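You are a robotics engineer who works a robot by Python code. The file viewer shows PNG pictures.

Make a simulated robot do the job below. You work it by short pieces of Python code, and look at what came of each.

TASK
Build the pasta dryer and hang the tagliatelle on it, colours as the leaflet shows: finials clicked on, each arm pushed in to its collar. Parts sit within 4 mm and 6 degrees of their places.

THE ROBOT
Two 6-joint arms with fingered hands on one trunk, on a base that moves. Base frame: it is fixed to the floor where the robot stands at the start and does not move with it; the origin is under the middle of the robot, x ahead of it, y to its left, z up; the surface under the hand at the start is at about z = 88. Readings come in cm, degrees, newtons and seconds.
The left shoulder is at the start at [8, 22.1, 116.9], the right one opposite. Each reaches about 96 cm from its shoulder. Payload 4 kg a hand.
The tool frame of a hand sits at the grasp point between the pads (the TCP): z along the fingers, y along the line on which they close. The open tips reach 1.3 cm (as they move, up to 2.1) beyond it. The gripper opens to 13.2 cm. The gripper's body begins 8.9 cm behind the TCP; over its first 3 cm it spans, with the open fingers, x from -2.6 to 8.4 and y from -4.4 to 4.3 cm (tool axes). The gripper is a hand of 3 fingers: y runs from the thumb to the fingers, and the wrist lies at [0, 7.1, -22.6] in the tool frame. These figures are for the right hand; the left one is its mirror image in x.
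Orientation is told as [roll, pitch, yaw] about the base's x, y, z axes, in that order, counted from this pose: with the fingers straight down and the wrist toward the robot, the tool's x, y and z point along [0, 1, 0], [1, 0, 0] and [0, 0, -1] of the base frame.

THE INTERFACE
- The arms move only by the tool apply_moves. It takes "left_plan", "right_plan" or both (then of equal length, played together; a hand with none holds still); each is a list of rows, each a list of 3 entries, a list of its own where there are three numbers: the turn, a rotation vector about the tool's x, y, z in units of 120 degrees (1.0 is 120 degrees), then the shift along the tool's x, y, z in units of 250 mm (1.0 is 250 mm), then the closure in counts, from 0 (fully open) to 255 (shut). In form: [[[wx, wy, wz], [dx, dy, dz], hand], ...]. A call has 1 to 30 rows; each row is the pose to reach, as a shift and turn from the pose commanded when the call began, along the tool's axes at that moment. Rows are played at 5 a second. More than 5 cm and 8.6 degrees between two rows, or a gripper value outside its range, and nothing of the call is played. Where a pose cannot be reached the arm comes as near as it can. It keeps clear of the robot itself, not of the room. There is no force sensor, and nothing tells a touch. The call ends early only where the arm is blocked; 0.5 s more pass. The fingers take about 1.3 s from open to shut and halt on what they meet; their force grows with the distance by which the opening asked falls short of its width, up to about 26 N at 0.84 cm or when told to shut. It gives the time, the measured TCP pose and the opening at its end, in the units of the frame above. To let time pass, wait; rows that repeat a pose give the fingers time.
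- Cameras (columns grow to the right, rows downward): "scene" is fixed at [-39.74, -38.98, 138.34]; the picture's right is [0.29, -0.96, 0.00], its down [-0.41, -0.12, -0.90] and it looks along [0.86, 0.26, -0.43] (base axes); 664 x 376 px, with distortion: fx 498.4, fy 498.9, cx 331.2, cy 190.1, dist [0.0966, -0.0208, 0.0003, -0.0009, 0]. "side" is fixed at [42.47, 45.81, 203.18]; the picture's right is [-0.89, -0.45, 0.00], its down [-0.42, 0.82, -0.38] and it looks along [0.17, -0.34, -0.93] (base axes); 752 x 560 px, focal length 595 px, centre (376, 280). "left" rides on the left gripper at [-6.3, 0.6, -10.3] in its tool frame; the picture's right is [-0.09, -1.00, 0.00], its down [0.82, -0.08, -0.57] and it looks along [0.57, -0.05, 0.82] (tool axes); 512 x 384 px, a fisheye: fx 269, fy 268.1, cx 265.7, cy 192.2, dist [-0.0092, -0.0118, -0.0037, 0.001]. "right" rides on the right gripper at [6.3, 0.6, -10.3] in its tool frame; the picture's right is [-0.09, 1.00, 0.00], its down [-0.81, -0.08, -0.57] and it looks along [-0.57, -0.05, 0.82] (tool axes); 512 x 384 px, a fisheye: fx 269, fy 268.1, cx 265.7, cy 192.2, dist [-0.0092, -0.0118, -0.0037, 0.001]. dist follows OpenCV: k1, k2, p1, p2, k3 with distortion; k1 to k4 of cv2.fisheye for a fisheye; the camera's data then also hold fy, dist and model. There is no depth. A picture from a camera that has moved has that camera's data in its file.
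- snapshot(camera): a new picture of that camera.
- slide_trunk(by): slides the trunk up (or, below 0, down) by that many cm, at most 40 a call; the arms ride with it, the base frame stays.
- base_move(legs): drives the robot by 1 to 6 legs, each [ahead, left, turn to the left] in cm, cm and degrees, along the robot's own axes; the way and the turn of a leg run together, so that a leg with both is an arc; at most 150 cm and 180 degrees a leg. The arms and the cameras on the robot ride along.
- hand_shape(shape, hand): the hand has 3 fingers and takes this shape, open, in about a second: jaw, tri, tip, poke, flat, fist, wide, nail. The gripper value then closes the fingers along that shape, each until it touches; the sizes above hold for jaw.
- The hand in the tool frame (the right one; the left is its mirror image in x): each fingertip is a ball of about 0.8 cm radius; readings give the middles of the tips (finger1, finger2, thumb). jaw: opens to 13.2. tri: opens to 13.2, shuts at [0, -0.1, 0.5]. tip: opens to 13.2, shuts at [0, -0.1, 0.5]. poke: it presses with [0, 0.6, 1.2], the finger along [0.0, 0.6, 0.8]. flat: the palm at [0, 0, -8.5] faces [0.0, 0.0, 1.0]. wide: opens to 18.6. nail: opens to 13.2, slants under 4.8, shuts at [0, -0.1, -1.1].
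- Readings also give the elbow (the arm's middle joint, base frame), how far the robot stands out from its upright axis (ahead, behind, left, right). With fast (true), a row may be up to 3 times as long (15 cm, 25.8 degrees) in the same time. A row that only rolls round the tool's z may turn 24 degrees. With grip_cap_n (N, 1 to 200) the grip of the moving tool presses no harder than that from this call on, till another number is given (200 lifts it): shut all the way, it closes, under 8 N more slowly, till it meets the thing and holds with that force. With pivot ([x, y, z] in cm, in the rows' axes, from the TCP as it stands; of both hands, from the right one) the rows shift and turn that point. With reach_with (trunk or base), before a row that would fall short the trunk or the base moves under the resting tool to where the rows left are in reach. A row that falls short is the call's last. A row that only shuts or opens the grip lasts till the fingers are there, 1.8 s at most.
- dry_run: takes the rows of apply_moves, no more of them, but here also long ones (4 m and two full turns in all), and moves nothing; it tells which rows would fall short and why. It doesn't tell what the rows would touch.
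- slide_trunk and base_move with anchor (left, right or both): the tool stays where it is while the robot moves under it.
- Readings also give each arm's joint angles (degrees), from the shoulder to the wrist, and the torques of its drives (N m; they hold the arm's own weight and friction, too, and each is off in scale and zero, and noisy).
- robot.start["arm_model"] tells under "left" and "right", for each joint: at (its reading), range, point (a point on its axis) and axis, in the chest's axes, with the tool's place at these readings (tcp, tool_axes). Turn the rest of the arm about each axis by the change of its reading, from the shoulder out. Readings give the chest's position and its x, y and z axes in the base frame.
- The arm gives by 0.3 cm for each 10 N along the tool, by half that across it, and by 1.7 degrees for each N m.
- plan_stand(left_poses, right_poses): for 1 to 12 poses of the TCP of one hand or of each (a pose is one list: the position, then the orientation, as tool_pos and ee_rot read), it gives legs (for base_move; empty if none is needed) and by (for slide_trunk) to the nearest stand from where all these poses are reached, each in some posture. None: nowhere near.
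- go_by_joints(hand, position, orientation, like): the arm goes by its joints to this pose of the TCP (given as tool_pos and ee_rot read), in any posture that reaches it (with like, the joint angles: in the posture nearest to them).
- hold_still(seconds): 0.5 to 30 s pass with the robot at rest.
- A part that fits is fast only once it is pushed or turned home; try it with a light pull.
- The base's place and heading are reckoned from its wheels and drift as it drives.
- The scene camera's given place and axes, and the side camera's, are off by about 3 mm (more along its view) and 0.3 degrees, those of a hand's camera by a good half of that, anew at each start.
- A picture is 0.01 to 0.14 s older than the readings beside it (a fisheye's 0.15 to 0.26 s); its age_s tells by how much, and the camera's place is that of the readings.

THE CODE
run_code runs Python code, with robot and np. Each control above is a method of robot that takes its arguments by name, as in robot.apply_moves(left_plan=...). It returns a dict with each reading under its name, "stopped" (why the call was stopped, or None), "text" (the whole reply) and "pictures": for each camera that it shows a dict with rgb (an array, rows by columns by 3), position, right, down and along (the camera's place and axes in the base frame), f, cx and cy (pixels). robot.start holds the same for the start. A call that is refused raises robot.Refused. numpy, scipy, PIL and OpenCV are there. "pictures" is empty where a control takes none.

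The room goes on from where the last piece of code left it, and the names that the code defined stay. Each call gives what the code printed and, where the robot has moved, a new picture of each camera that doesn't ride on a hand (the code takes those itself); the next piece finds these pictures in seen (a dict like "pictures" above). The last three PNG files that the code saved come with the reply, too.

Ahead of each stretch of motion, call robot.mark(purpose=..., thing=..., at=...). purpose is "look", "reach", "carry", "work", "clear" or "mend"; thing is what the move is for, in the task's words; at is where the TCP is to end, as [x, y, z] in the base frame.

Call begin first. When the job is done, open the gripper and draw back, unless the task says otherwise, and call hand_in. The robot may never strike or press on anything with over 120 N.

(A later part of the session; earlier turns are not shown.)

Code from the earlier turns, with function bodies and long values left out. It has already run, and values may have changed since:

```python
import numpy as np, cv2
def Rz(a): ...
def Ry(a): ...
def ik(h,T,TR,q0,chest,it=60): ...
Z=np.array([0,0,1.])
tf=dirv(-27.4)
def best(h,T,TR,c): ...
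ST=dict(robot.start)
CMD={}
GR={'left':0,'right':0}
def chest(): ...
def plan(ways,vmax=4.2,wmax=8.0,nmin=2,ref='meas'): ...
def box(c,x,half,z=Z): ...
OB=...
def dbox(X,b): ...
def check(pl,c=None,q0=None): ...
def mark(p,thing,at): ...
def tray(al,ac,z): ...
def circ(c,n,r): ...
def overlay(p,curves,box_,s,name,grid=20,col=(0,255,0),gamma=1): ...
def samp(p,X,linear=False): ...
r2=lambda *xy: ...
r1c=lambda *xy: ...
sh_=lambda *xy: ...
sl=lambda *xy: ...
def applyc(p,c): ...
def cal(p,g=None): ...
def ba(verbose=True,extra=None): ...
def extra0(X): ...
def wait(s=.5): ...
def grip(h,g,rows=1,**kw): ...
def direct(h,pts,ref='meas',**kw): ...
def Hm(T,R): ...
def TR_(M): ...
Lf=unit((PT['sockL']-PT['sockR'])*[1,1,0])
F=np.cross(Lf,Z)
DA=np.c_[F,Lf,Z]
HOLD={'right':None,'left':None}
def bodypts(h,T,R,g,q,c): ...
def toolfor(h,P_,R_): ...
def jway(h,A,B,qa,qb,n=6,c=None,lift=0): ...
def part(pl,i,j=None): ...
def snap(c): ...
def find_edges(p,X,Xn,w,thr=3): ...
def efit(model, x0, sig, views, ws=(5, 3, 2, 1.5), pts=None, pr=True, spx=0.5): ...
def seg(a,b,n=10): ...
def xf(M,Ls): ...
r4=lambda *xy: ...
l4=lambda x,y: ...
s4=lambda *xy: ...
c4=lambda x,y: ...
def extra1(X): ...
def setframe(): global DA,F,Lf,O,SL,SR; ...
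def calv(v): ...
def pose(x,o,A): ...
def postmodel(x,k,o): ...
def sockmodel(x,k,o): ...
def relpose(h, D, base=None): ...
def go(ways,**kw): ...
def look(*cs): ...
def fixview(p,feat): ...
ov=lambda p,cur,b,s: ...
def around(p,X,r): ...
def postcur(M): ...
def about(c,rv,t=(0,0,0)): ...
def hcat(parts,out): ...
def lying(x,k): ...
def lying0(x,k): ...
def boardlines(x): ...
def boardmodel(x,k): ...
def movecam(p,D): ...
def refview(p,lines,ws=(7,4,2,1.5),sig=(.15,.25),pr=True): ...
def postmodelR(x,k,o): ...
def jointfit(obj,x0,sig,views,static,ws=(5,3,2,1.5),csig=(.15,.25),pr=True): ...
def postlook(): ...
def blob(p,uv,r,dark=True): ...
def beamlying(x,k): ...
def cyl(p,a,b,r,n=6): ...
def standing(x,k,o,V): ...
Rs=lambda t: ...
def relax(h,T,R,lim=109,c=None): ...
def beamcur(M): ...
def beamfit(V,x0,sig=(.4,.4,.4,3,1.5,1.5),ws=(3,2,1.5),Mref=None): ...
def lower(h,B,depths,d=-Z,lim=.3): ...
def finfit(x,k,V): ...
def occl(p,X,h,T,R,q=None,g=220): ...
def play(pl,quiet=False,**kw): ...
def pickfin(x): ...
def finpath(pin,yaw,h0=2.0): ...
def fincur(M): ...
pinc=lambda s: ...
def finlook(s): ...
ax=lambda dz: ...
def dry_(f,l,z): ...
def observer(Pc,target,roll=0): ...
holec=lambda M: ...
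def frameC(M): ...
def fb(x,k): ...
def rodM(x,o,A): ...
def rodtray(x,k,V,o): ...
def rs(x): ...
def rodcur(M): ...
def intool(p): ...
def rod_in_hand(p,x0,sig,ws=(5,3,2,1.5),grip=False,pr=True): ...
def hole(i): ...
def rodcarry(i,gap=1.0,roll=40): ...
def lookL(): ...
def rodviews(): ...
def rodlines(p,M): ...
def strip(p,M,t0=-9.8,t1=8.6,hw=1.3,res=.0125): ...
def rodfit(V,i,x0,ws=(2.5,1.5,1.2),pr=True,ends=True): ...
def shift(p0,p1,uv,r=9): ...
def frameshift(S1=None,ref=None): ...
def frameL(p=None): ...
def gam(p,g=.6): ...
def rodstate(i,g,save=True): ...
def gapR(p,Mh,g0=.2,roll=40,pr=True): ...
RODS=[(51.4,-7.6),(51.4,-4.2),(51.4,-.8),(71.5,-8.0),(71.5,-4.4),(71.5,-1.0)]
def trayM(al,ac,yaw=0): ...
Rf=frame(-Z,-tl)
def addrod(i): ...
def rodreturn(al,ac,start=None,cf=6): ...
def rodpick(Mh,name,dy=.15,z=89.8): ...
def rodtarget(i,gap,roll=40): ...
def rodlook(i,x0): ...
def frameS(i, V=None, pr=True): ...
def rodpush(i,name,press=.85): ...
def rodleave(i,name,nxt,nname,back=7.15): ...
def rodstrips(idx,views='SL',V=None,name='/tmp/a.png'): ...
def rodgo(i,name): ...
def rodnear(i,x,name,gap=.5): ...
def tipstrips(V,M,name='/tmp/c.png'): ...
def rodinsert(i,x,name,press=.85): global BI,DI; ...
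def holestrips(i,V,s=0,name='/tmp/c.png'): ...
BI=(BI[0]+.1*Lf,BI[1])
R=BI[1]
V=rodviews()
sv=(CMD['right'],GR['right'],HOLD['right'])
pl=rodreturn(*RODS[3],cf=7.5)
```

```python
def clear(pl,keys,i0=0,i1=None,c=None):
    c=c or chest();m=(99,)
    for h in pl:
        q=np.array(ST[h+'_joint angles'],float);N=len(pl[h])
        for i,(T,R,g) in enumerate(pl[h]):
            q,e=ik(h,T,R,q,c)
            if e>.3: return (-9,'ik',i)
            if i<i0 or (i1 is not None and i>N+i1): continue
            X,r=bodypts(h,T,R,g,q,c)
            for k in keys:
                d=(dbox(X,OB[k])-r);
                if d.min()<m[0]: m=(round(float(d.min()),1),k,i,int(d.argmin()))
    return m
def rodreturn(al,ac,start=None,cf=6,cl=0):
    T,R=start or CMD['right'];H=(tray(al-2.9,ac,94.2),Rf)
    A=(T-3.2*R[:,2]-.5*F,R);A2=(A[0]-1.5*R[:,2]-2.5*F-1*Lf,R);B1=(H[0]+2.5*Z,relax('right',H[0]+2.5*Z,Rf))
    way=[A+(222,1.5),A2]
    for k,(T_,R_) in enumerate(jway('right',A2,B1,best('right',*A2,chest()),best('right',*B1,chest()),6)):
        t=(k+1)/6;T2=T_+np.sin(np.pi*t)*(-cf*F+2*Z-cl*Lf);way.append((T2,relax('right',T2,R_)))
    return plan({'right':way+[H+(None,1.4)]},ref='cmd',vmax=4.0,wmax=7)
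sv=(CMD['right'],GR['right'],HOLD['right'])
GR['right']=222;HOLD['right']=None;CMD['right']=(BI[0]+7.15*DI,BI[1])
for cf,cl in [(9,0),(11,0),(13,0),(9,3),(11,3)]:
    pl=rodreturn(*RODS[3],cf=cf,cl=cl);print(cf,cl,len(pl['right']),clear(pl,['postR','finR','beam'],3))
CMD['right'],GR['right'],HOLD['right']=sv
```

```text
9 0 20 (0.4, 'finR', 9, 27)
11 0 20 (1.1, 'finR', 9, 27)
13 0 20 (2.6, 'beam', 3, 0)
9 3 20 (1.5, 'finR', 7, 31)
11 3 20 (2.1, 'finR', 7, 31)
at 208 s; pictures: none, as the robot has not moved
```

```python
def rodreturn(al,ac,start=None,cf=7.5,via=None):
    T,R=start or CMD['right'];H=(tray(al-2.9,ac,94.2),Rf)
    A=(T-3.2*R[:,2]-.5*F,R);A2=(A[0]-1.5*R[:,2]-2.5*F-1*Lf,R)
    Tb=H[0]+2.5*Z if via is None else tray(*via);B1=(Tb,relax('right',Tb,Rf))
    way=[A+(222,1.5),A2]
    for k,(T_,R_) in enumerate(jway('right',A2,B1,best('right',*A2,chest()),best('right',*B1,chest()),6)):
        t=(k+1)/6;T2=T_+np.sin(np.pi*t)*(-cf*F+2*Z);way.append((T2,relax('right',T2,R_)))
    if via is not None: way.append((H[0]+2*Z-2*tf,Rf))
    return plan({'right':way+[H+(None,1.4)]},ref='cmd',vmax=4.0,wmax=7)
sv=(CMD['right'],GR['right'],HOLD['right'])
GR['right']=222;HOLD['right']=None;CMD['right']=(BI[0]+7.15*DI,BI[1])
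for cf,via in [(7.5,(58,-7,101)),(9,(58,-7,101)),(8,(55,-6,103)),(9,(60,-8,100)),(10,(60,-8,100))]:
    pl=rodreturn(*RODS[3],cf=cf,via=via);print(cf,via,len(pl['right']),clear(pl,['postR','finR'],3))
CMD['right'],GR['right'],HOLD['right']=sv
```

```text
7.5 (58, -7, 101) 21 (3.0, 'finR', 6, 31)
9 (58, -7, 101) 21 (3.5, 'finR', 6, 31)
8 (55, -6, 103) 21 (4.0, 'finR', 6, 31)
9 (60, -8, 100) 21 (3.1, 'finR', 6, 31)
10 (60, -8, 100) 21 (3.5, 'finR', 6, 31)
at 208 s; pictures: none, as the robot has not moved
```

```python
def rodleave(i,name,nxt,nname,back=7.15,cf=7.5,via=None):
    R=BI[1];d0=(CMD['right'][0]-BI[0])@DI
    if nxt is not None:
        sv=(GR['right'],HOLD['right']);GR['right']=222;HOLD['right']=None
        pl=rodreturn(*nxt,start=(BI[0]+back*DI,R),cf=cf,via=via);cl=clear(pl,['postR','finR'],3);GR['right'],HOLD['right']=sv;print('clear',cl)
        assert cl[0]>2.2
    mark('work',name,BI[0]+back*DI)
    direct('right',[(BI[0]+(d0+back)/2*DI,R),(BI[0]+back*DI,R)],ref='cmd')
    frameS(i);print('  gap',gapR(snap('right'),HOLD['right'],0,pr=False)[0].round(2))
    mark('clear',name,CMD['right'][0]);grip('right',222);HOLD['right']=None;addrod(i)
    if nxt is None: return
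    pl=rodreturn(*nxt,cf=cf,via=via);check(pl)
    mark('reach',nname,pl['right'][-1][0]-4.5*Z);play(pl)
    global PH
    PH=p=snap('right');Mh=rod_in_hand(p,[2.85,-.1,4.9,0,0],[.4,.4,.1,2,.3])
    overlay(intool(p),rodcur(Mh),(100,0,420,330),2.5,'/tmp/a.png')
    V=rodviews();frameshift(V['S']);rodstrips(range(i+1),'S',V,'/tmp/b.png')
    return Mh
Mh=rodleave(2,'arm 3',RODS[3],'arm 4',cf=8.5,via=(56,-6,102))
```

```text
clear (3.8, 'finR', 6, 31)
right N 2 at [ 62.57   6.15 117.26] err [-0.03 -0.03  0.08] ang [ 0.1  -0.16  0.07] w 1.16 t 209.1
  frame L/R [(0.27, 0.99), (-0.04, 0.79)]
  gap [-0.12  1.8  -2.09  0.02]
right w 1.53 [[1.25, 1.21, 0.31], [-1.18, 1.15, 0.37], [0.03, -1.34, 0.34]] [ 62.57   6.16 117.26]
right N 20 margin 6 maxdq 11 min|q6| 78 qend [  26.   21.    0.   84.   41. -101.  101.] {'table': (4.9, 20, 0), 'trayparts': (2.7, 20, 0), 'postR': (4.3, 6, 31), 'beam': (0.7, 0, 3), 'finR': (3.8, 6, 31), 'rod1': (1.6, 0, 2), 'rod2': (-0.4, 0, 0)}
 arm-arm 19.2 0
right N 20 at [ 57.31 -38.87  94.31] err [ 0.09 -0.2   0.11] ang [ 0.09 -0.05  0.1 ] w 1.75 t 214.9
fit [2.84, 0.356, -4.942, -0.53, -0.036]
 sd [0.022, 0.007, 0.059, 0.075, 0.244]
   R [-0.2, 0.1, -0.2, -0.1, 0.0, -0.1, 0.1, -0.0, -0.1, 0.2, 0.0]
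rod in tool [ 2.84 -0.36  4.94] dir [ 1.    0.01 -0.  ] tip [10.09 -0.29  4.94]
 finial L [-0.   -0.01] 0.99 finial R [-0.  0.] 1.0
at 215 s; pictures: scene, side, a.png, b.png
```

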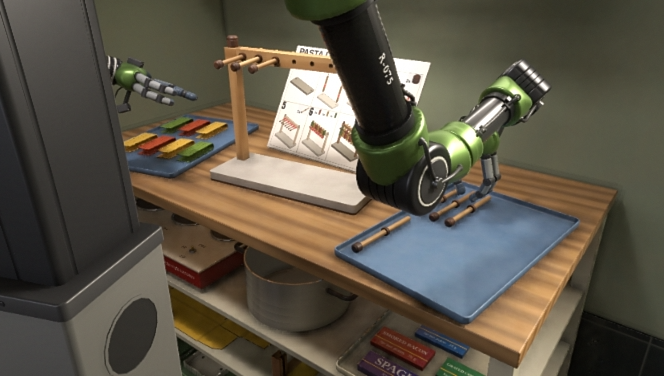

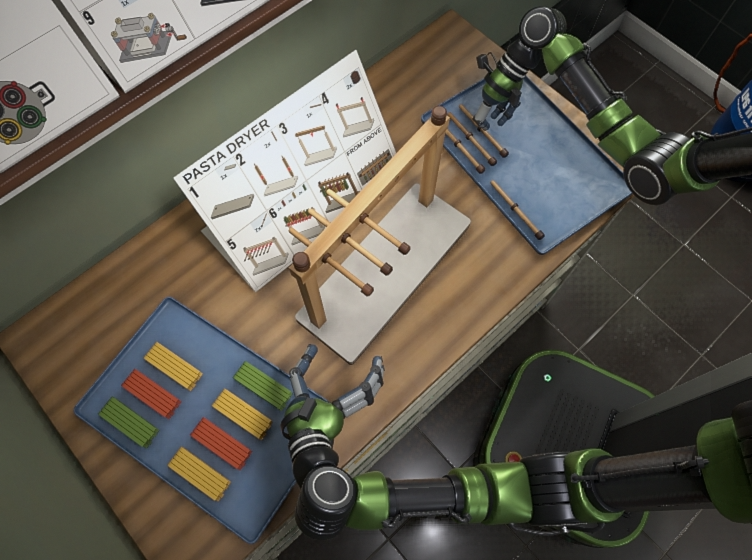

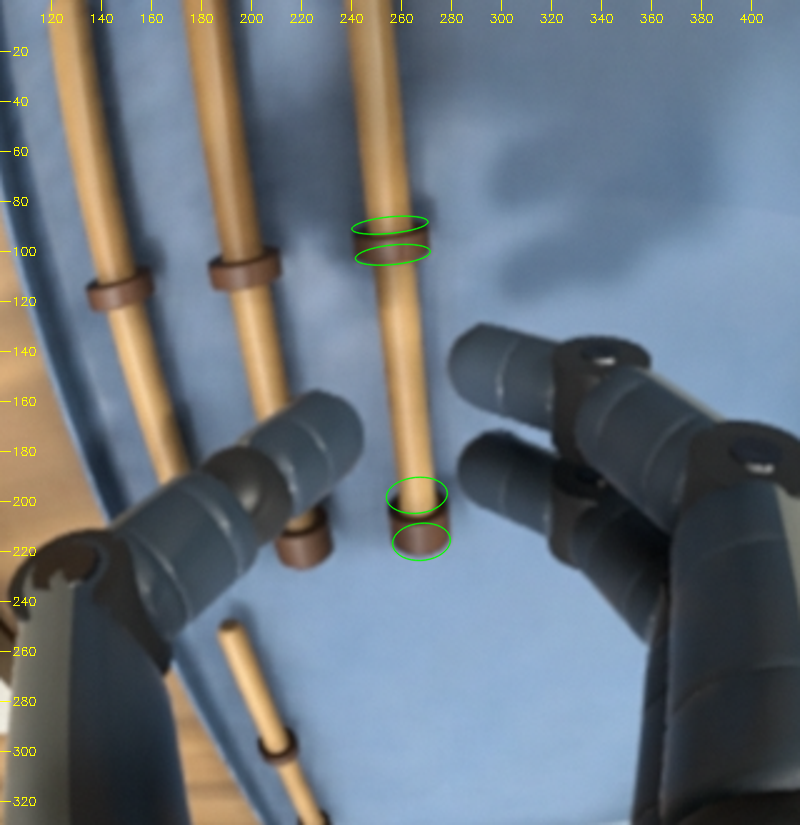

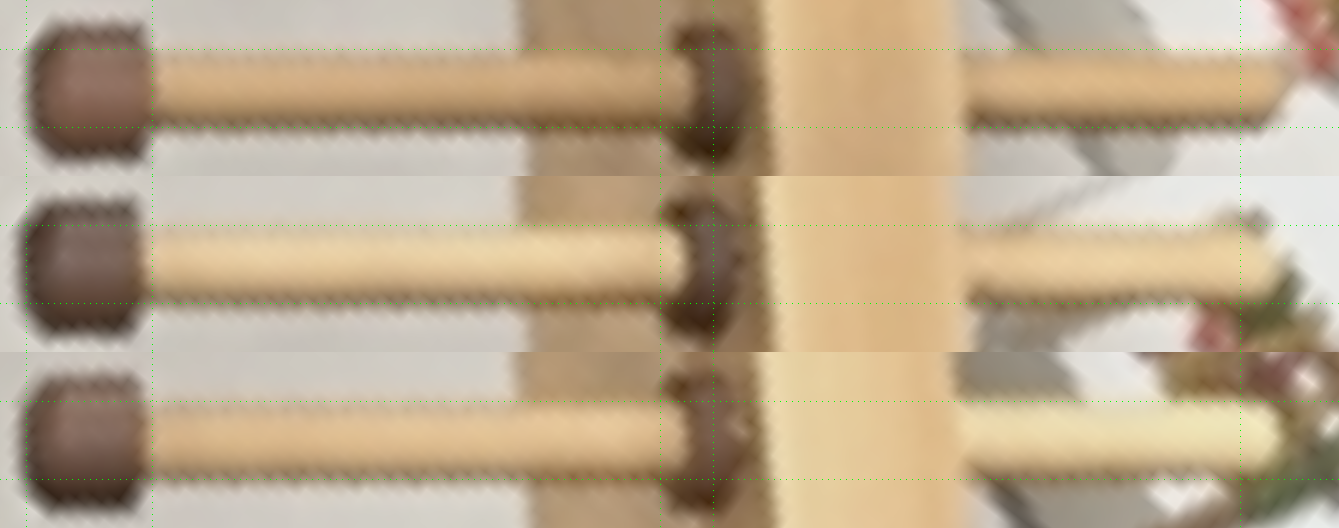

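```python
q=intool(PH)
# rectify on the plane of the rods' axes
def rect(q,zt,xr,yr,res=.02):
    xs=np.arange(xr[1],xr[0],-res);ys=np.arange(yr[0],yr[1],res);X=np.stack(np.broadcast_arrays(xs[:,None],ys[None,:],zt),-1)
    a=np.ascontiguousarray(samp(q,X.reshape(-1,3)).reshape(len(xs),len(ys),3).astype(np.uint8))
    for y in range(int(np.ceil(yr[0])),int(yr[1])+1):
        c=int((y-yr[0])/res);cv2.line(a,(c,0),(c,12),(255,255,0),1);cv2.putText(a,str(y),(c-8,26),0,.4,(255,255,0),1)
    return a
hcat([rect(gam(q,.7),z_,(-1,7),(-12,-5),.016) for z_ in (4.55,4.94,5.82)],'/tmp/c.png')
Mh=rodpick(Mh,'arm 4',z=89.8)
for cf in (7.5,10,12):
    CF=cf;pl=rodcarry(3);print(cf,clear(pl,['postR','finR','rod2']))
```

```text
right N 8 at [ 57.24 -38.36  89.73] err [ 0.14 -0.02  0.15] ang [ 0.09 -0.05  0.1 ] w 0.91 t 217.3
right N 3 at [ 57.05 -38.16  92.57] err [-0.05  0.18 -0.23] ang [ 0.09 -0.05  0.1 ] w 0.9 t 218.5
fit [3.298, 0.132, -0.469, -0.422, -0.134]
 sd [0.029, 0.006, 0.07, 0.055, 0.336]
   R [0.1, -0.0, -0.0, -0.1, -0.0, 0.1, 0.1, 0.1, -0.0, 0.1, 0.0]
rod in tool [ 3.3  -0.13  0.47] dir [ 1.    0.01 -0.  ] tip [10.55 -0.08  0.45]
7.5 (-1.4, 'postR', 10, 56)
10 (0.9, 'postR', 10, 56)
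12 (2.7, 'postR', 10, 56)
at 218 s; pictures: scene, side, c.png, a.png
```

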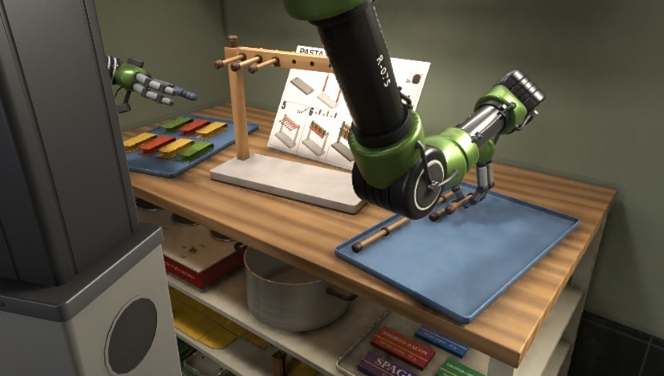

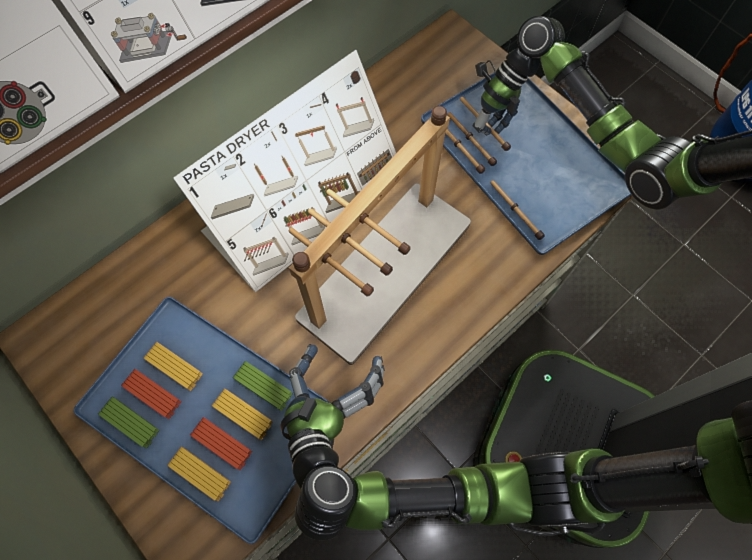

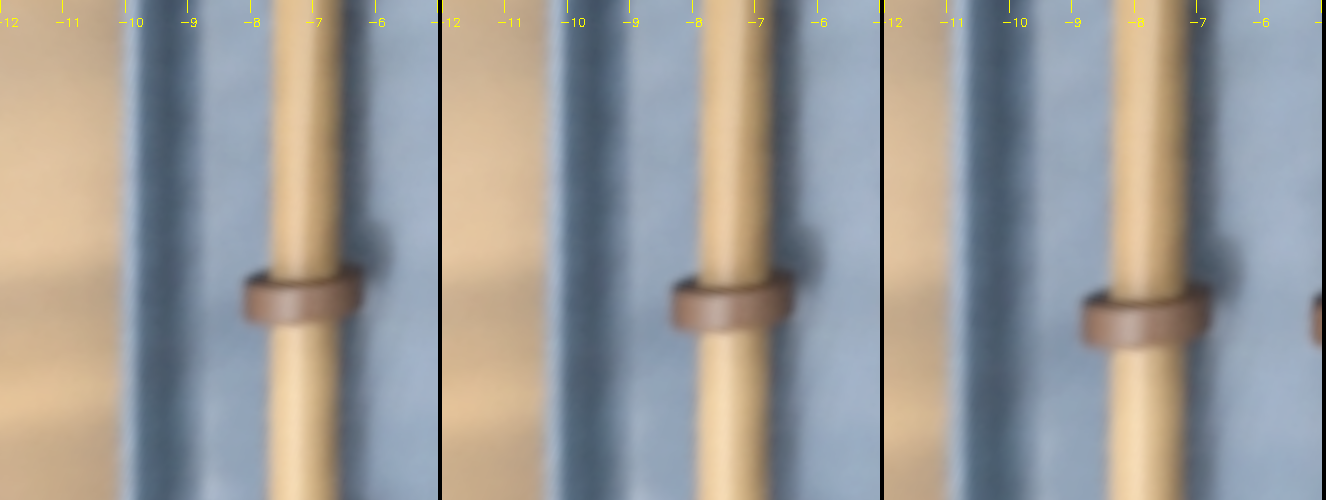

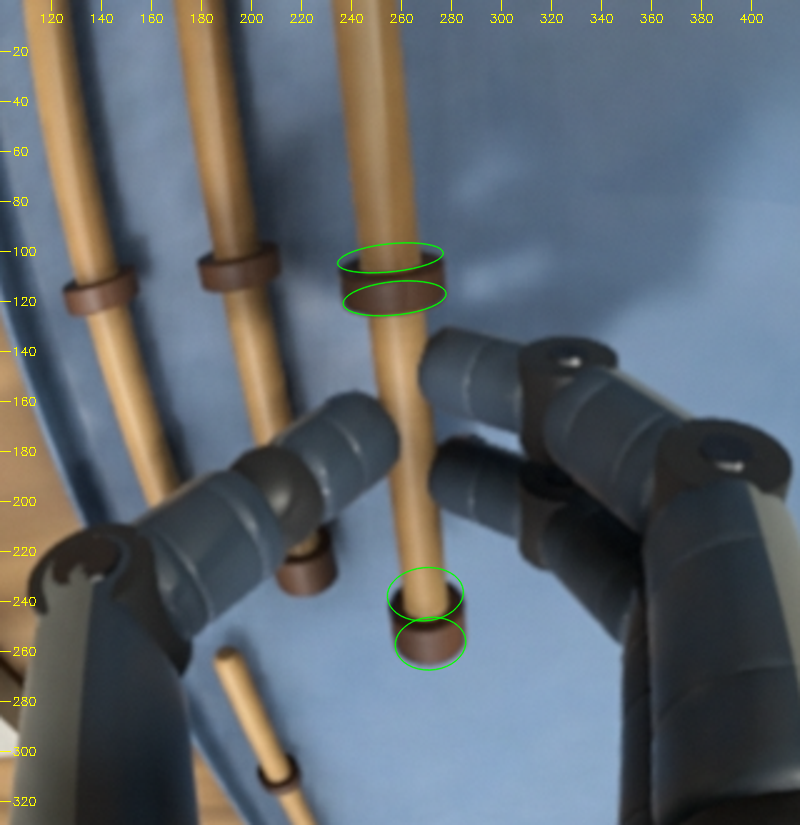

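```python
def rodcarry(i,gap=1.0,roll=40,cf=7.5,via=None):
    T,R=CMD['right'];B=rodtarget(i,gap,roll);B1=(B[0]-2.5*F-1.0*Lf-.5*Z,B[1])
    Ta=T+3*Z if via is None else tray(*via);A=(Ta,relax('right',Ta,R))
    way=[A] if via is None else [(T+2*Z-1.5*tf,R),A]
    for k,(T_,R_) in enumerate(jway('right',A,B1,best('right',*A,chest()),best('right',*B1,chest()),6)):
        t=(k+1)/6;T2=T_+np.sin(np.pi*t)*(-cf*F+3*Z);way.append((T2,relax('right',T2,R_)))
    return plan({'right':way+[B+(None,1.6)]},ref='cmd',vmax=4.0,wmax=7)
RB=np.array([0.1,0.0,.2,-.3,-.2])
for cf,via in [(6,(58,-7,100)),(7.5,(58,-7,100)),(6,(55,-6,101)),(5,(53,-5,102))]:
    pl=rodcarry(3,cf=cf,via=via);print(cf,via,len(pl['right']),clear(pl,['postR','finR']),clear(pl,['rod2']))
```

```text
6 (58, -7, 100) 19 (2.6, 'postR', 11, 56) (2.9, 'rod2', 18, 2)
7.5 (58, -7, 100) 19 (4.2, 'postR', 11, 56) (2.9, 'rod2', 18, 2)
6 (55, -6, 101) 19 (4.2, 'postR', 11, 56) (2.9, 'rod2', 18, 2)
5 (53, -5, 102) 19 (4.4, 'postR', 12, 56) (2.9, 'rod2', 18, 2)
at 218 s; pictures: none, as the robot has not moved
```

```python
def rodgo(i,name,cf=7.5,via=None):
    pl=rodcarry(i,cf=cf,via=via);cl=clear(pl,['postR','finR']);print('clear',cl);assert cl[0]>1.5;check(pl)
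    mark('carry',name,pl['right'][-1][0]);play(pl);wait()
    Mh=rod_in_hand(snap('right'),[HOLD['right'][0,3],0,.4,0,0],[.3,.3,.3,2,3],grip=True,pr=False);HOLD['right']=Mh
    V=rodviews();x,M=rodfit(V,i,[-1.1,0,0,0,0]);frameshift(V['S']);frameS(i,V)
    c=rodcur(M)+[circ(hole(i),F,.5)]
    hcat([(ov(gam(V['L'],.8),c,around(V['L'],hole(i)-F,22),12)),(ov(V['S'],c,around(V['S'],hole(i)-F,18),14))],'/tmp/b.png')
    holestrips(i,V);return V,x,M
V,x,M=rodgo(3,'arm 4',cf=6.5,via=(56,-6.5,100.5))
```

```text
clear (4.2, 'postR', 11, 56)
right N 18 margin 6 maxdq 10 min|q6| 82 qend [ -8.  16.   0. 117.  69. -82. 135.] {'table': (3.5, 0, 0), 'trayparts': (1.3, 0, 0), 'postR': (4.2, 11, 56), 'beam': (0.7, 18, 56), 'rod2': (2.9, 18, 2)}
 arm-arm 19.9 18
right N 18 at [ 53.31   3.27 117.31] err [-0.09 -0.08  0.01] ang [-0.02 -0.09 -0.02] w 0.95 t 223.2
rod in tool [ 3.38 -0.17  0.32] dir [ 1.    0.01 -0.02] tip [10.63 -0.1   0.19]
fit [-1.101, -0.134, 0.158, -0.023, -0.633, 0.014, -0.126]
 sd [0.023, 0.02, 0.019, 0.125, 0.118, 0.012, 0.012]
   L [-0.3, -0.1, 0.2, 0.1, 0.3, -0.2, 0.1, None, 0.4, 0.3]
   S [0.1, 0.1, -0.1, -0.0, 0.1, -0.1, 0.0, None, None, -0.3]
tip-hole (F,Lf,Z) [-1.1  -0.13  0.16] yaw,pitch [-0.02 -0.63]
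 finial L [-0.   -0.01] 0.99 finial R [-0.  0.] 1.0
  frame L/R [(0.13, 1.0), (0.08, 0.98)]
at 224 s; pictures: scene, side, b.png, c.png
```

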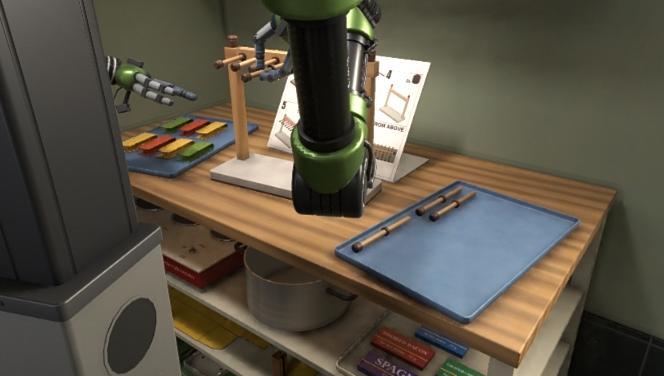

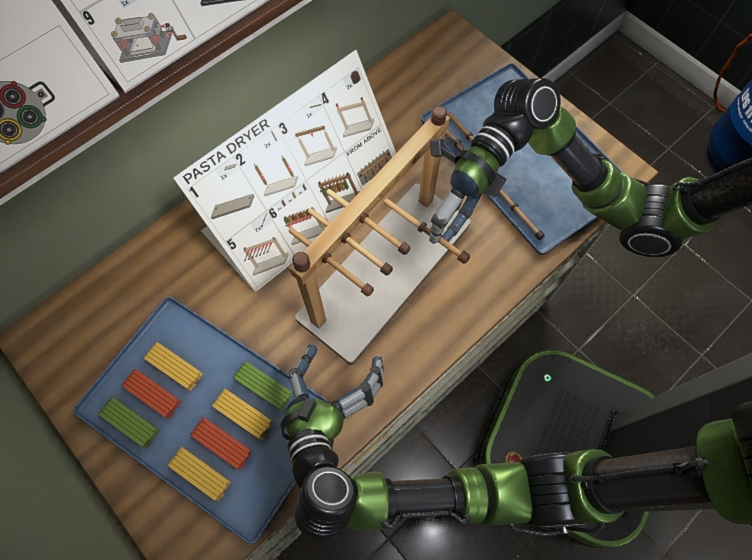

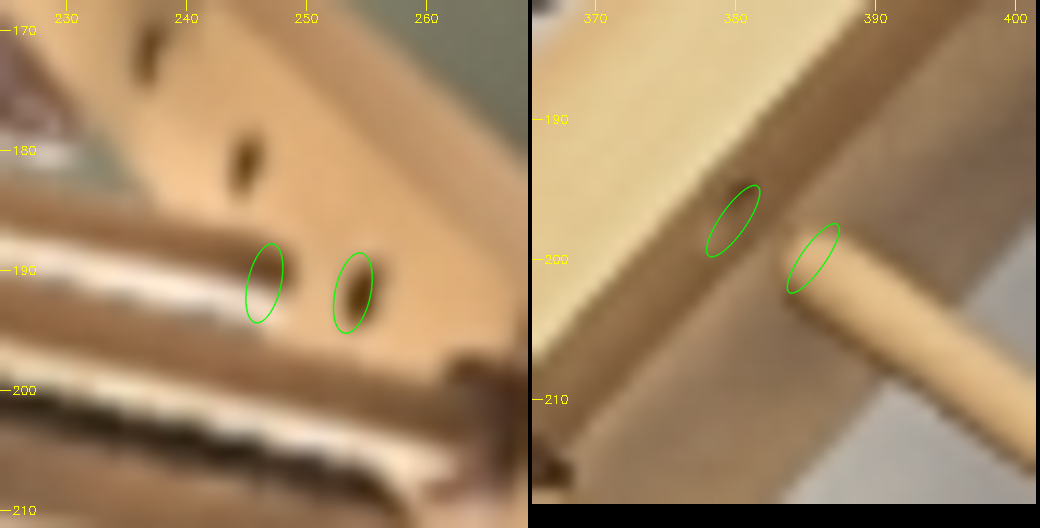

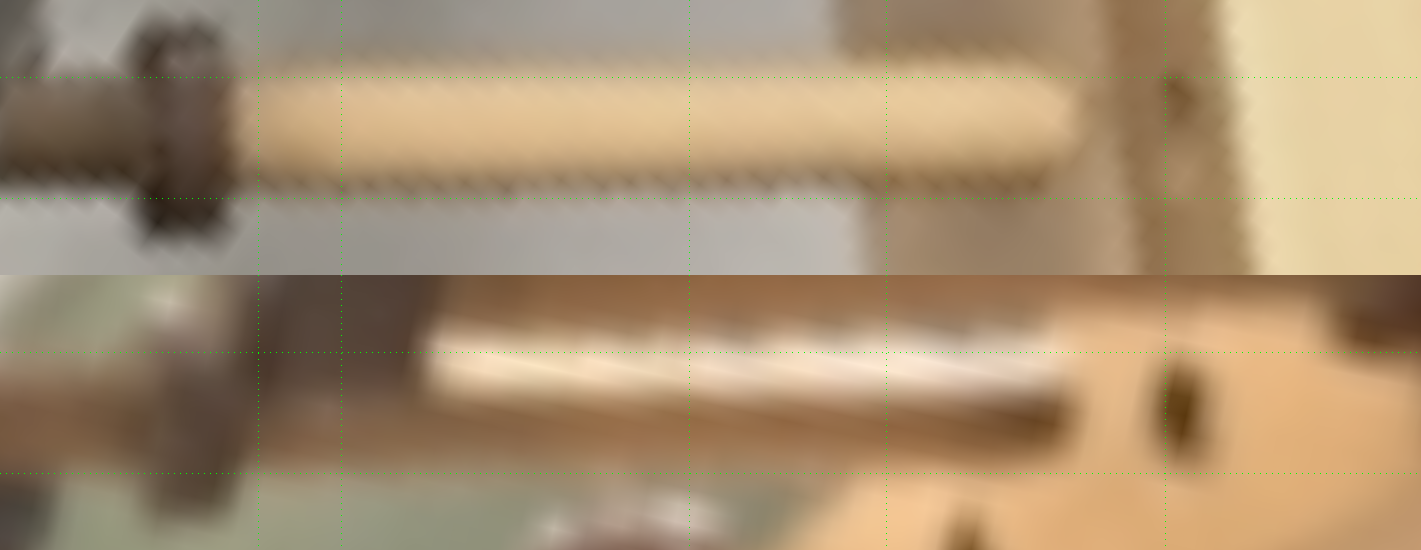

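```python
def rodinsert(i,x0,dL,dZ,yaw,pitch,name,press=.85):
    global BI,DI
    T,R=CMD['right'];DI=(DA@Rz(.7*yaw)@Ry(.7*pitch))[:,0]
    BI=(T+DA@np.r_[-x0,dL,dZ],R)   # tip at the face
    mark('work',name,BI[0]+7.1*DI)
    direct('right',[(BI[0]-.75*DI,R),(BI[0]-.45*DI,R),(BI[0]-.2*DI,R),(BI[0]+.15*DI,R),(BI[0]+.55*DI,R)],ref='cmd')
    V=rodviews();s=frameS(i,V);fs=frameshift(V['S'])
    if fs[0][0]>.2 or not s or max(s)>.33: print('CHECK');holestrips(i,V,np.mean(s)-.1);return False
    return rodpush(i,name,press)
ok=rodinsert(3,-1.1,.08,-.11,0,-.6,'arm 4')
```

```text
right N 5 at [ 54.87   3.09 117.23] err [-0.16 -0.    0.03] ang [-0.   -0.01  0.04] w 0.95 t 225.0
  frame L/R [(0.13, 1.0), (0.08, 0.97)]
 finial L [-0.   -0.01] 0.99 finial R [-0.  0.] 1.0
right N 9 at [ 62.16   1.53 117.31] err [-0.11 -0.04  0.06] ang [-0.   -0.01 -0.06] w 0.84 t 227.2
  frame L/R [(0.67, 0.98), (0.37, 0.67)]
  gap [-0.17  1.94 -1.59 -0.11]
at 227 s; pictures: scene, side, a.png
```

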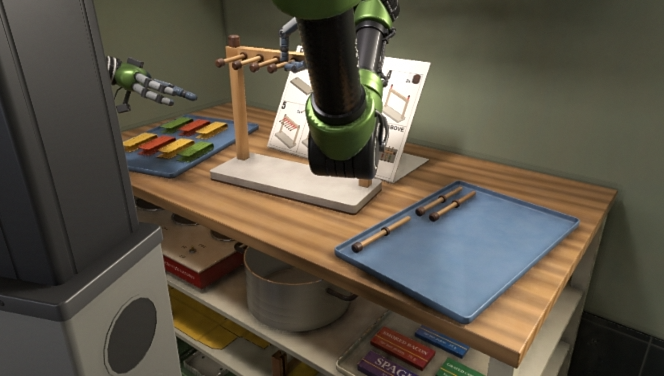

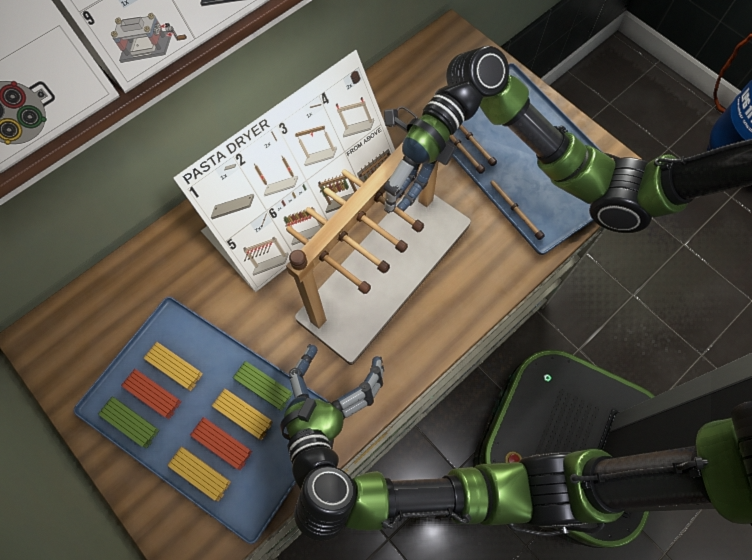

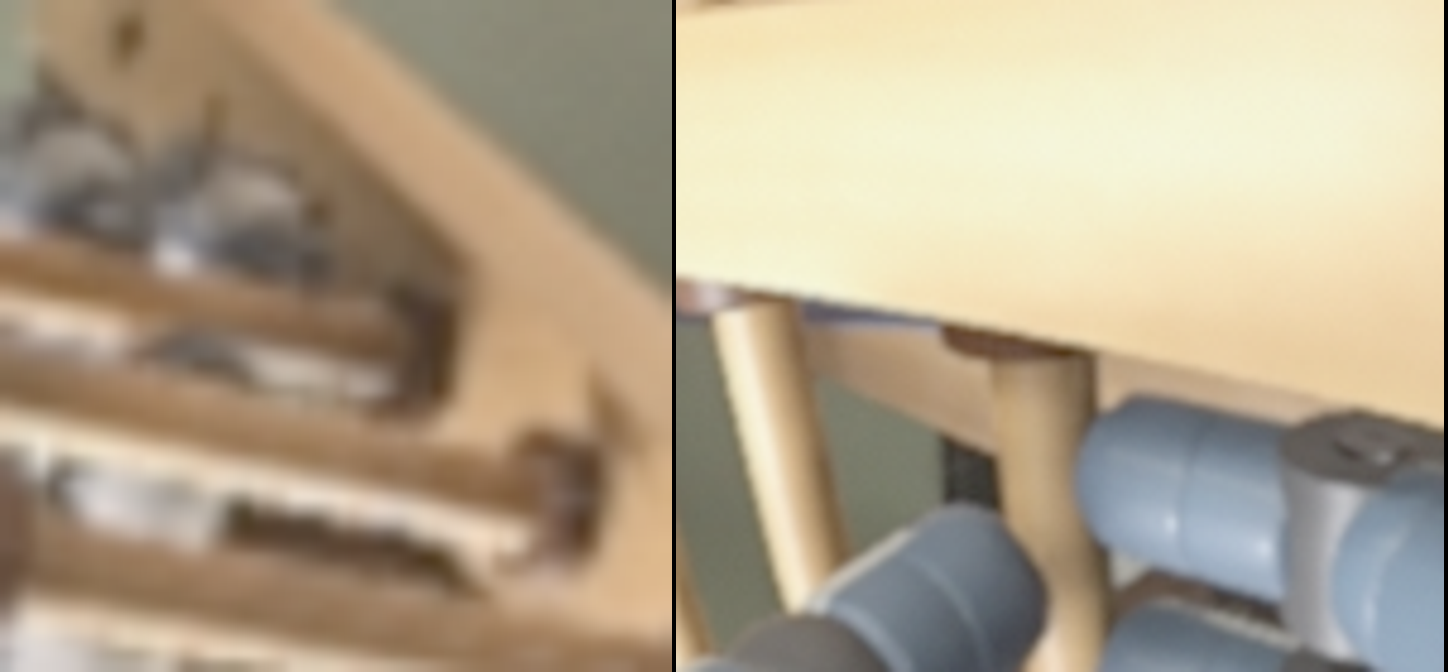

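```python
Mh=rodleave(3,'arm 4',(71.4,-4.2),'arm 5',back=7.2,cf=8.5,via=(56,-5,102))
```

```text
clear (3.9, 'finR', 5, 31)
right N 2 at [ 61.54   1.66 117.31] err [ 0.01 -0.06  0.07] ang [-0.02 -0.09 -0.02] w 0.82 t 227.9
  frame L/R [(0.29, 0.99), (0.06, 0.76)]
  gap [-0.17  2.16 -1.95 -0.08]
right w 1.69 [[1.22, 1.51, 0.5], [-1.15, 1.46, 0.53], [-0.01, -1.71, 0.42]] [ 61.57   1.78 117.3 ]
right N 19 margin 6 maxdq 10 min|q6| 83 qend [ 22.  22.   0.  84.  40. -98. 104.] {'table': (4.9, 19, 0), 'trayparts': (2.7, 19, 0), 'postR': (4.4, 5, 31), 'beam': (0.9, 1, 3), 'finR': (3.9, 5, 31), 'rod2': (1.6, 0, 2), 'rod3': (-0.4, 0, 0)}
 arm-arm 22.7 0
right N 19 at [ 58.82 -35.17  94.33] err [-0.06  0.08  0.13] ang [ 0.18 -0.09  0.2 ] w 1.84 t 234.4
fit [3.035, 0.127, -4.894, -0.446, 0.089]
 sd [0.021, 0.007, 0.058, 0.076, 0.249]
   R [-0.2, 0.1, -0.6, 0.1, 0.1, -0.1, -0.1, -0.0, 0.0, 0.0, 0.2]
rod in tool [ 3.03 -0.13  4.89] dir [1.   0.01 0.  ] tip [10.28 -0.07  4.91]
 finial L [0. 0.] 0.99 finial R [-0.  0.] 0.99
at 234 s; pictures: scene, side, a.png, b.png
```

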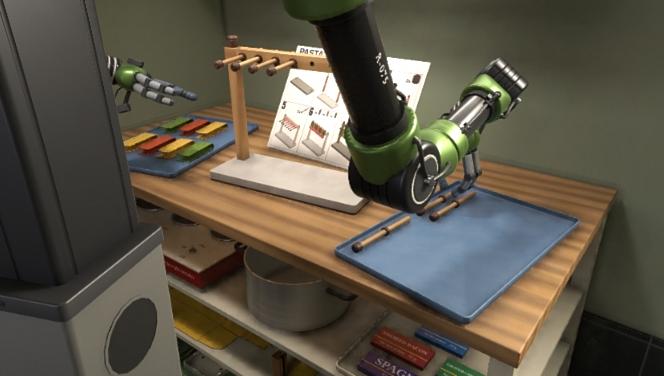

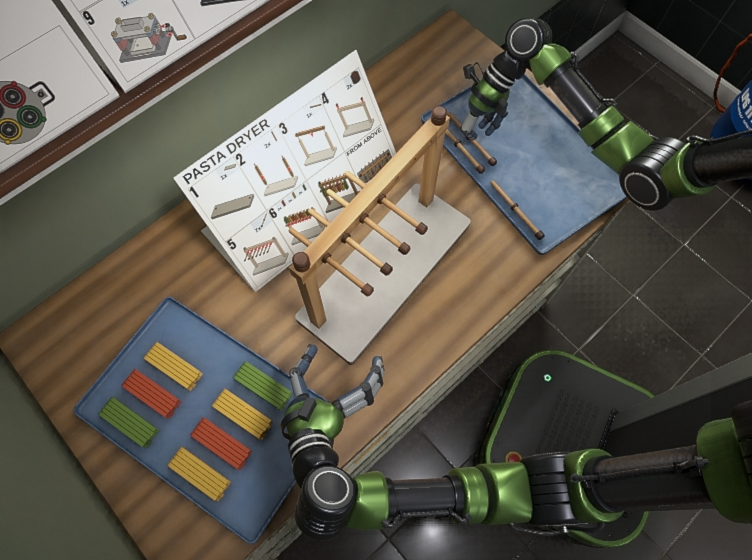

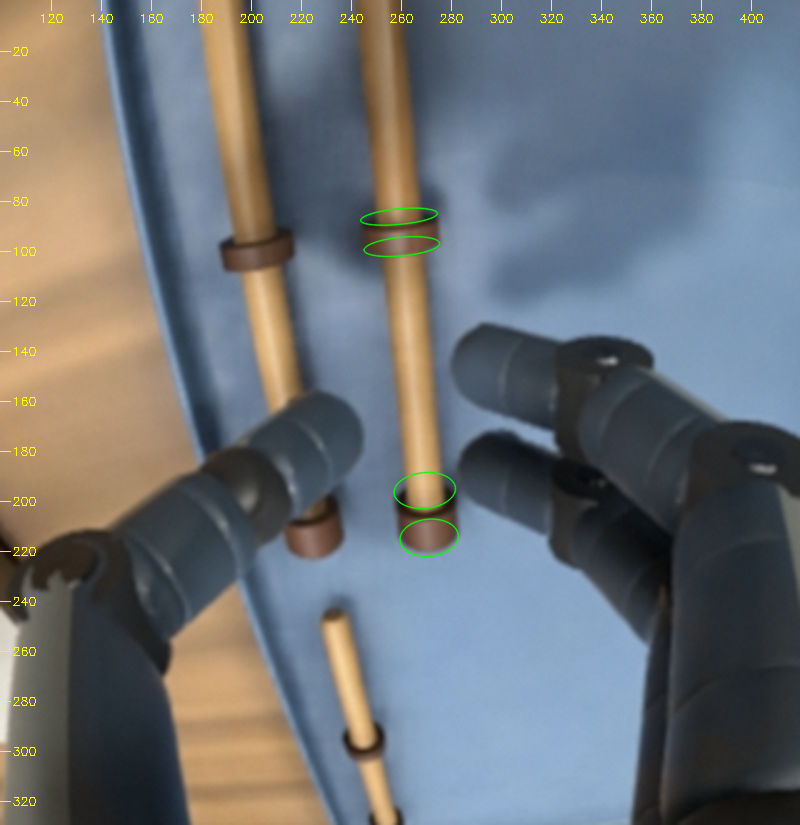

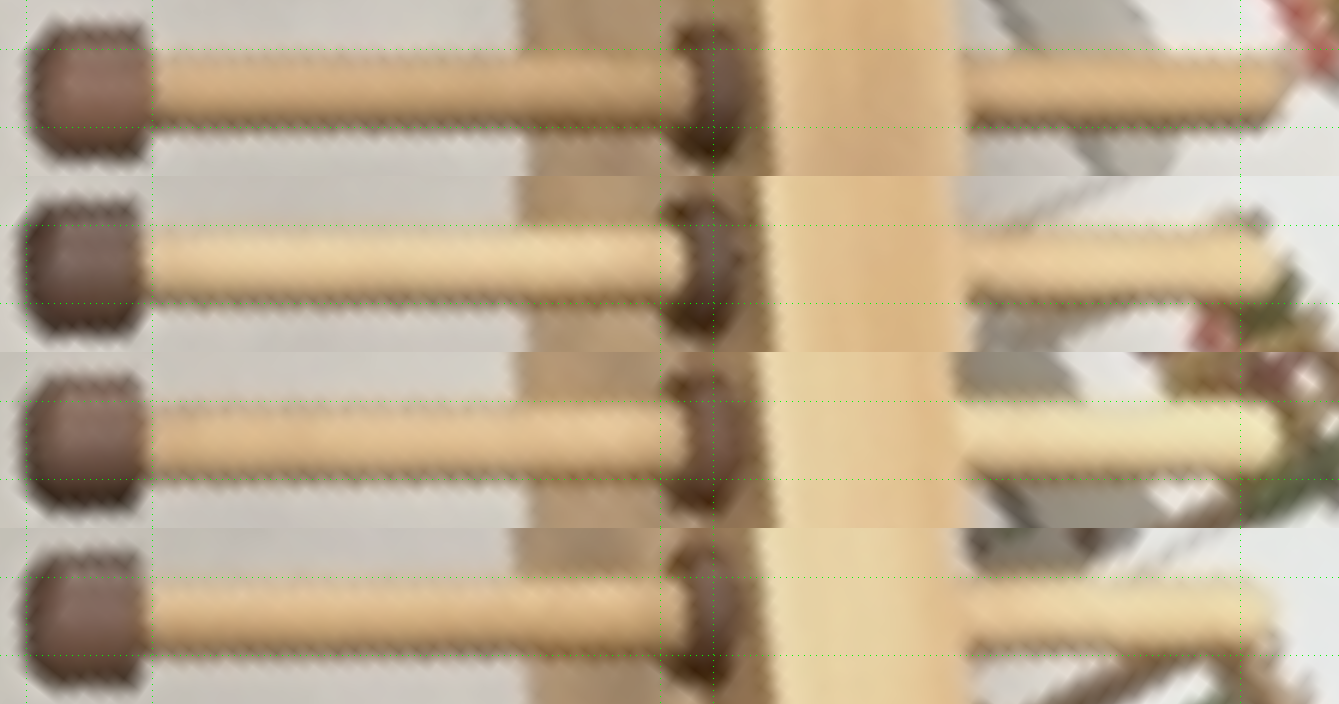

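```python
sv=HOLD['right']
for i in (4,5,6):
    for roll in (40,30,20):
        HOLD['right']=Hm(np.array([3.2,-.1,.4]),np.diag([1.,-1,-1]));T,R=rodtarget(i,-7.25,roll);HOLD['right']=None
        q=best('right',T,R,chest());o={}
        for g in (255,222):
            X,r=bodypts('right',T,R,g,q,chest())
            for k,b in list(OB.items())+[('nb',box(hole(i-1)-1.1*F,F,[8.4,.9,.9]))]:
                if k in('postR','finR','beam','nb'):
                    d=dbox(X,b)-r;o[k]=min(o.get(k,(99,0)),(round(float(d.min()),1),int(d.argmin())))
        print(i,roll,q.round(),o)
HOLD['right']=sv
```

```text
4 40 [  0.  24.   0. 103.  75. -87. 129.] {'postR': (2.8, 25), 'beam': (0.8, 3), 'finR': (2.3, 25), 'nb': (1.6, 2)}
4 30 [ -3.  28.   0. 104.  65. -93. 134.] {'postR': (4.7, 25), 'beam': (0.9, 3), 'finR': (4.2, 25), 'nb': (1.4, 2)}
4 20 [ -6.  31.   0. 103.  56. -99. 137.] {'postR': (6.3, 6), 'beam': (1.0, 0), 'finR': (5.9, 6), 'nb': (1.3, 2)}
5 40 [  5.  23.   0. 105.  78. -91. 128.] {'postR': (1.1, 6), 'beam': (0.8, 3), 'finR': (1.0, 6), 'nb': (1.6, 2)}
5 30 [  2.  27.   0. 106.  69. -96. 133.] {'postR': (1.6, 6), 'beam': (0.9, 3), 'finR': (1.3, 6), 'nb': (1.4, 2)}
5 20 [  -1.   30.    0.  106.   60. -103.  136.] {'postR': (2.6, 6), 'beam': (1.0, 0), 'finR': (2.1, 6), 'nb': (1.3, 2)}
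6 40 [ 11.  23.   0. 105.  81. -95. 128.] {'postR': (1.0, 3), 'beam': (0.8, 3), 'finR': (0.9, 3), 'nb': (1.6, 2)}
6 30 [   8.   26.    0.  107.   72. -100.  132.] {'postR': (1.0, 3), 'beam': (0.9, 3), 'finR': (0.9, 3), 'nb': (1.4, 2)}
6 20 [   4.   29.    0.  108.   63. -106.  135.] {'postR': (1.0, 3), 'beam': (1.0, 0), 'finR': (0.9, 3), 'nb': (1.3, 2)}
at 234 s; pictures: none, as the robot has not moved
```

```python
Mh=rodpick(Mh,'arm 5',z=89.8)
RB=np.array([0.1,0.05,.12,-.3,-.1])
if abs(Mh[0,3]-3.15)<.4 and abs(Mh[2,3]-.45)<.3 and .6<ST['right_width']<1.45: V,x,M=rodgo(4,'arm 5',cf=7,via=(56,-5,100.5))
```

```text
right N 8 at [ 58.94 -35.06  89.71] err [0.11 0.16 0.13] ang [ 0.04 -0.13  0.2 ] w 0.9 t 236.3
right N 3 at [ 58.94 -35.21  92.69] err [ 0.11  0.01 -0.11] ang [ 0.13 -0.18  0.2 ] w 0.9 t 237.5
fit [2.991, 0.06, -0.496, -2.26, -0.049]
 sd [0.03, 0.006, 0.069, 0.054, 0.327]
   R [-0.0, 0.0, 0.0, -0.1, -0.0, 0.0, -0.0, 0.1, -0.0, -0.1, -0.0]
rod in tool [ 2.99 -0.06  0.5 ] dir [ 1.    0.04 -0.  ] tip [10.24  0.23  0.49]
clear (4.1, 'finR', 16, 31)
right N 16 margin 6 maxdq 10 min|q6| 88 qend [ -2.  15.   0. 118.  74. -88. 133.] {'table': (3.5, 0, 0), 'trayparts': (1.3, 0, 0), 'postR': (4.5, 16, 31), 'beam': (0.7, 16, 56), 'finR': (4.1, 16, 31), 'rod3': (2.7, 16, 2)}
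 arm-arm 24.2 16
right N 16 at [ 52.74  -1.16 117.45] err [-0.03  0.01  0.2 ] ang [ 0.12 -0.11  0.06] w 0.9 t 242.0
rod in tool [ 3.07 -0.09  0.35] dir [ 1.    0.03 -0.02] tip [10.32  0.16  0.23]
fit [-1.044, 0.021, 0.126, -0.186, -0.366, -0.011, -0.002]
 sd [0.021, 0.024, 0.02, 0.128, 0.118, 0.011, 0.012]
   L [0.0, 0.3, -0.2, -0.1, 0.1, -0.2, -0.0, 0.2, 0.3, 0.0]
   S [-0.8, -0.1, 0.1, 0.1, -0.0, -0.1, 0.1, -0.1, None, -0.1]
tip-hole (F,Lf,Z) [-1.04  0.02  0.13] yaw,pitch [-0.19 -0.37]
 finial L [0. 0.] 0.99 finial R [ 0.01 -0.01] 0.99
  frame L/R [(0.15, 0.99), (0.05, 0.94)]
at 242 s; pictures: scene, side, a.png, b.png, c.png
```

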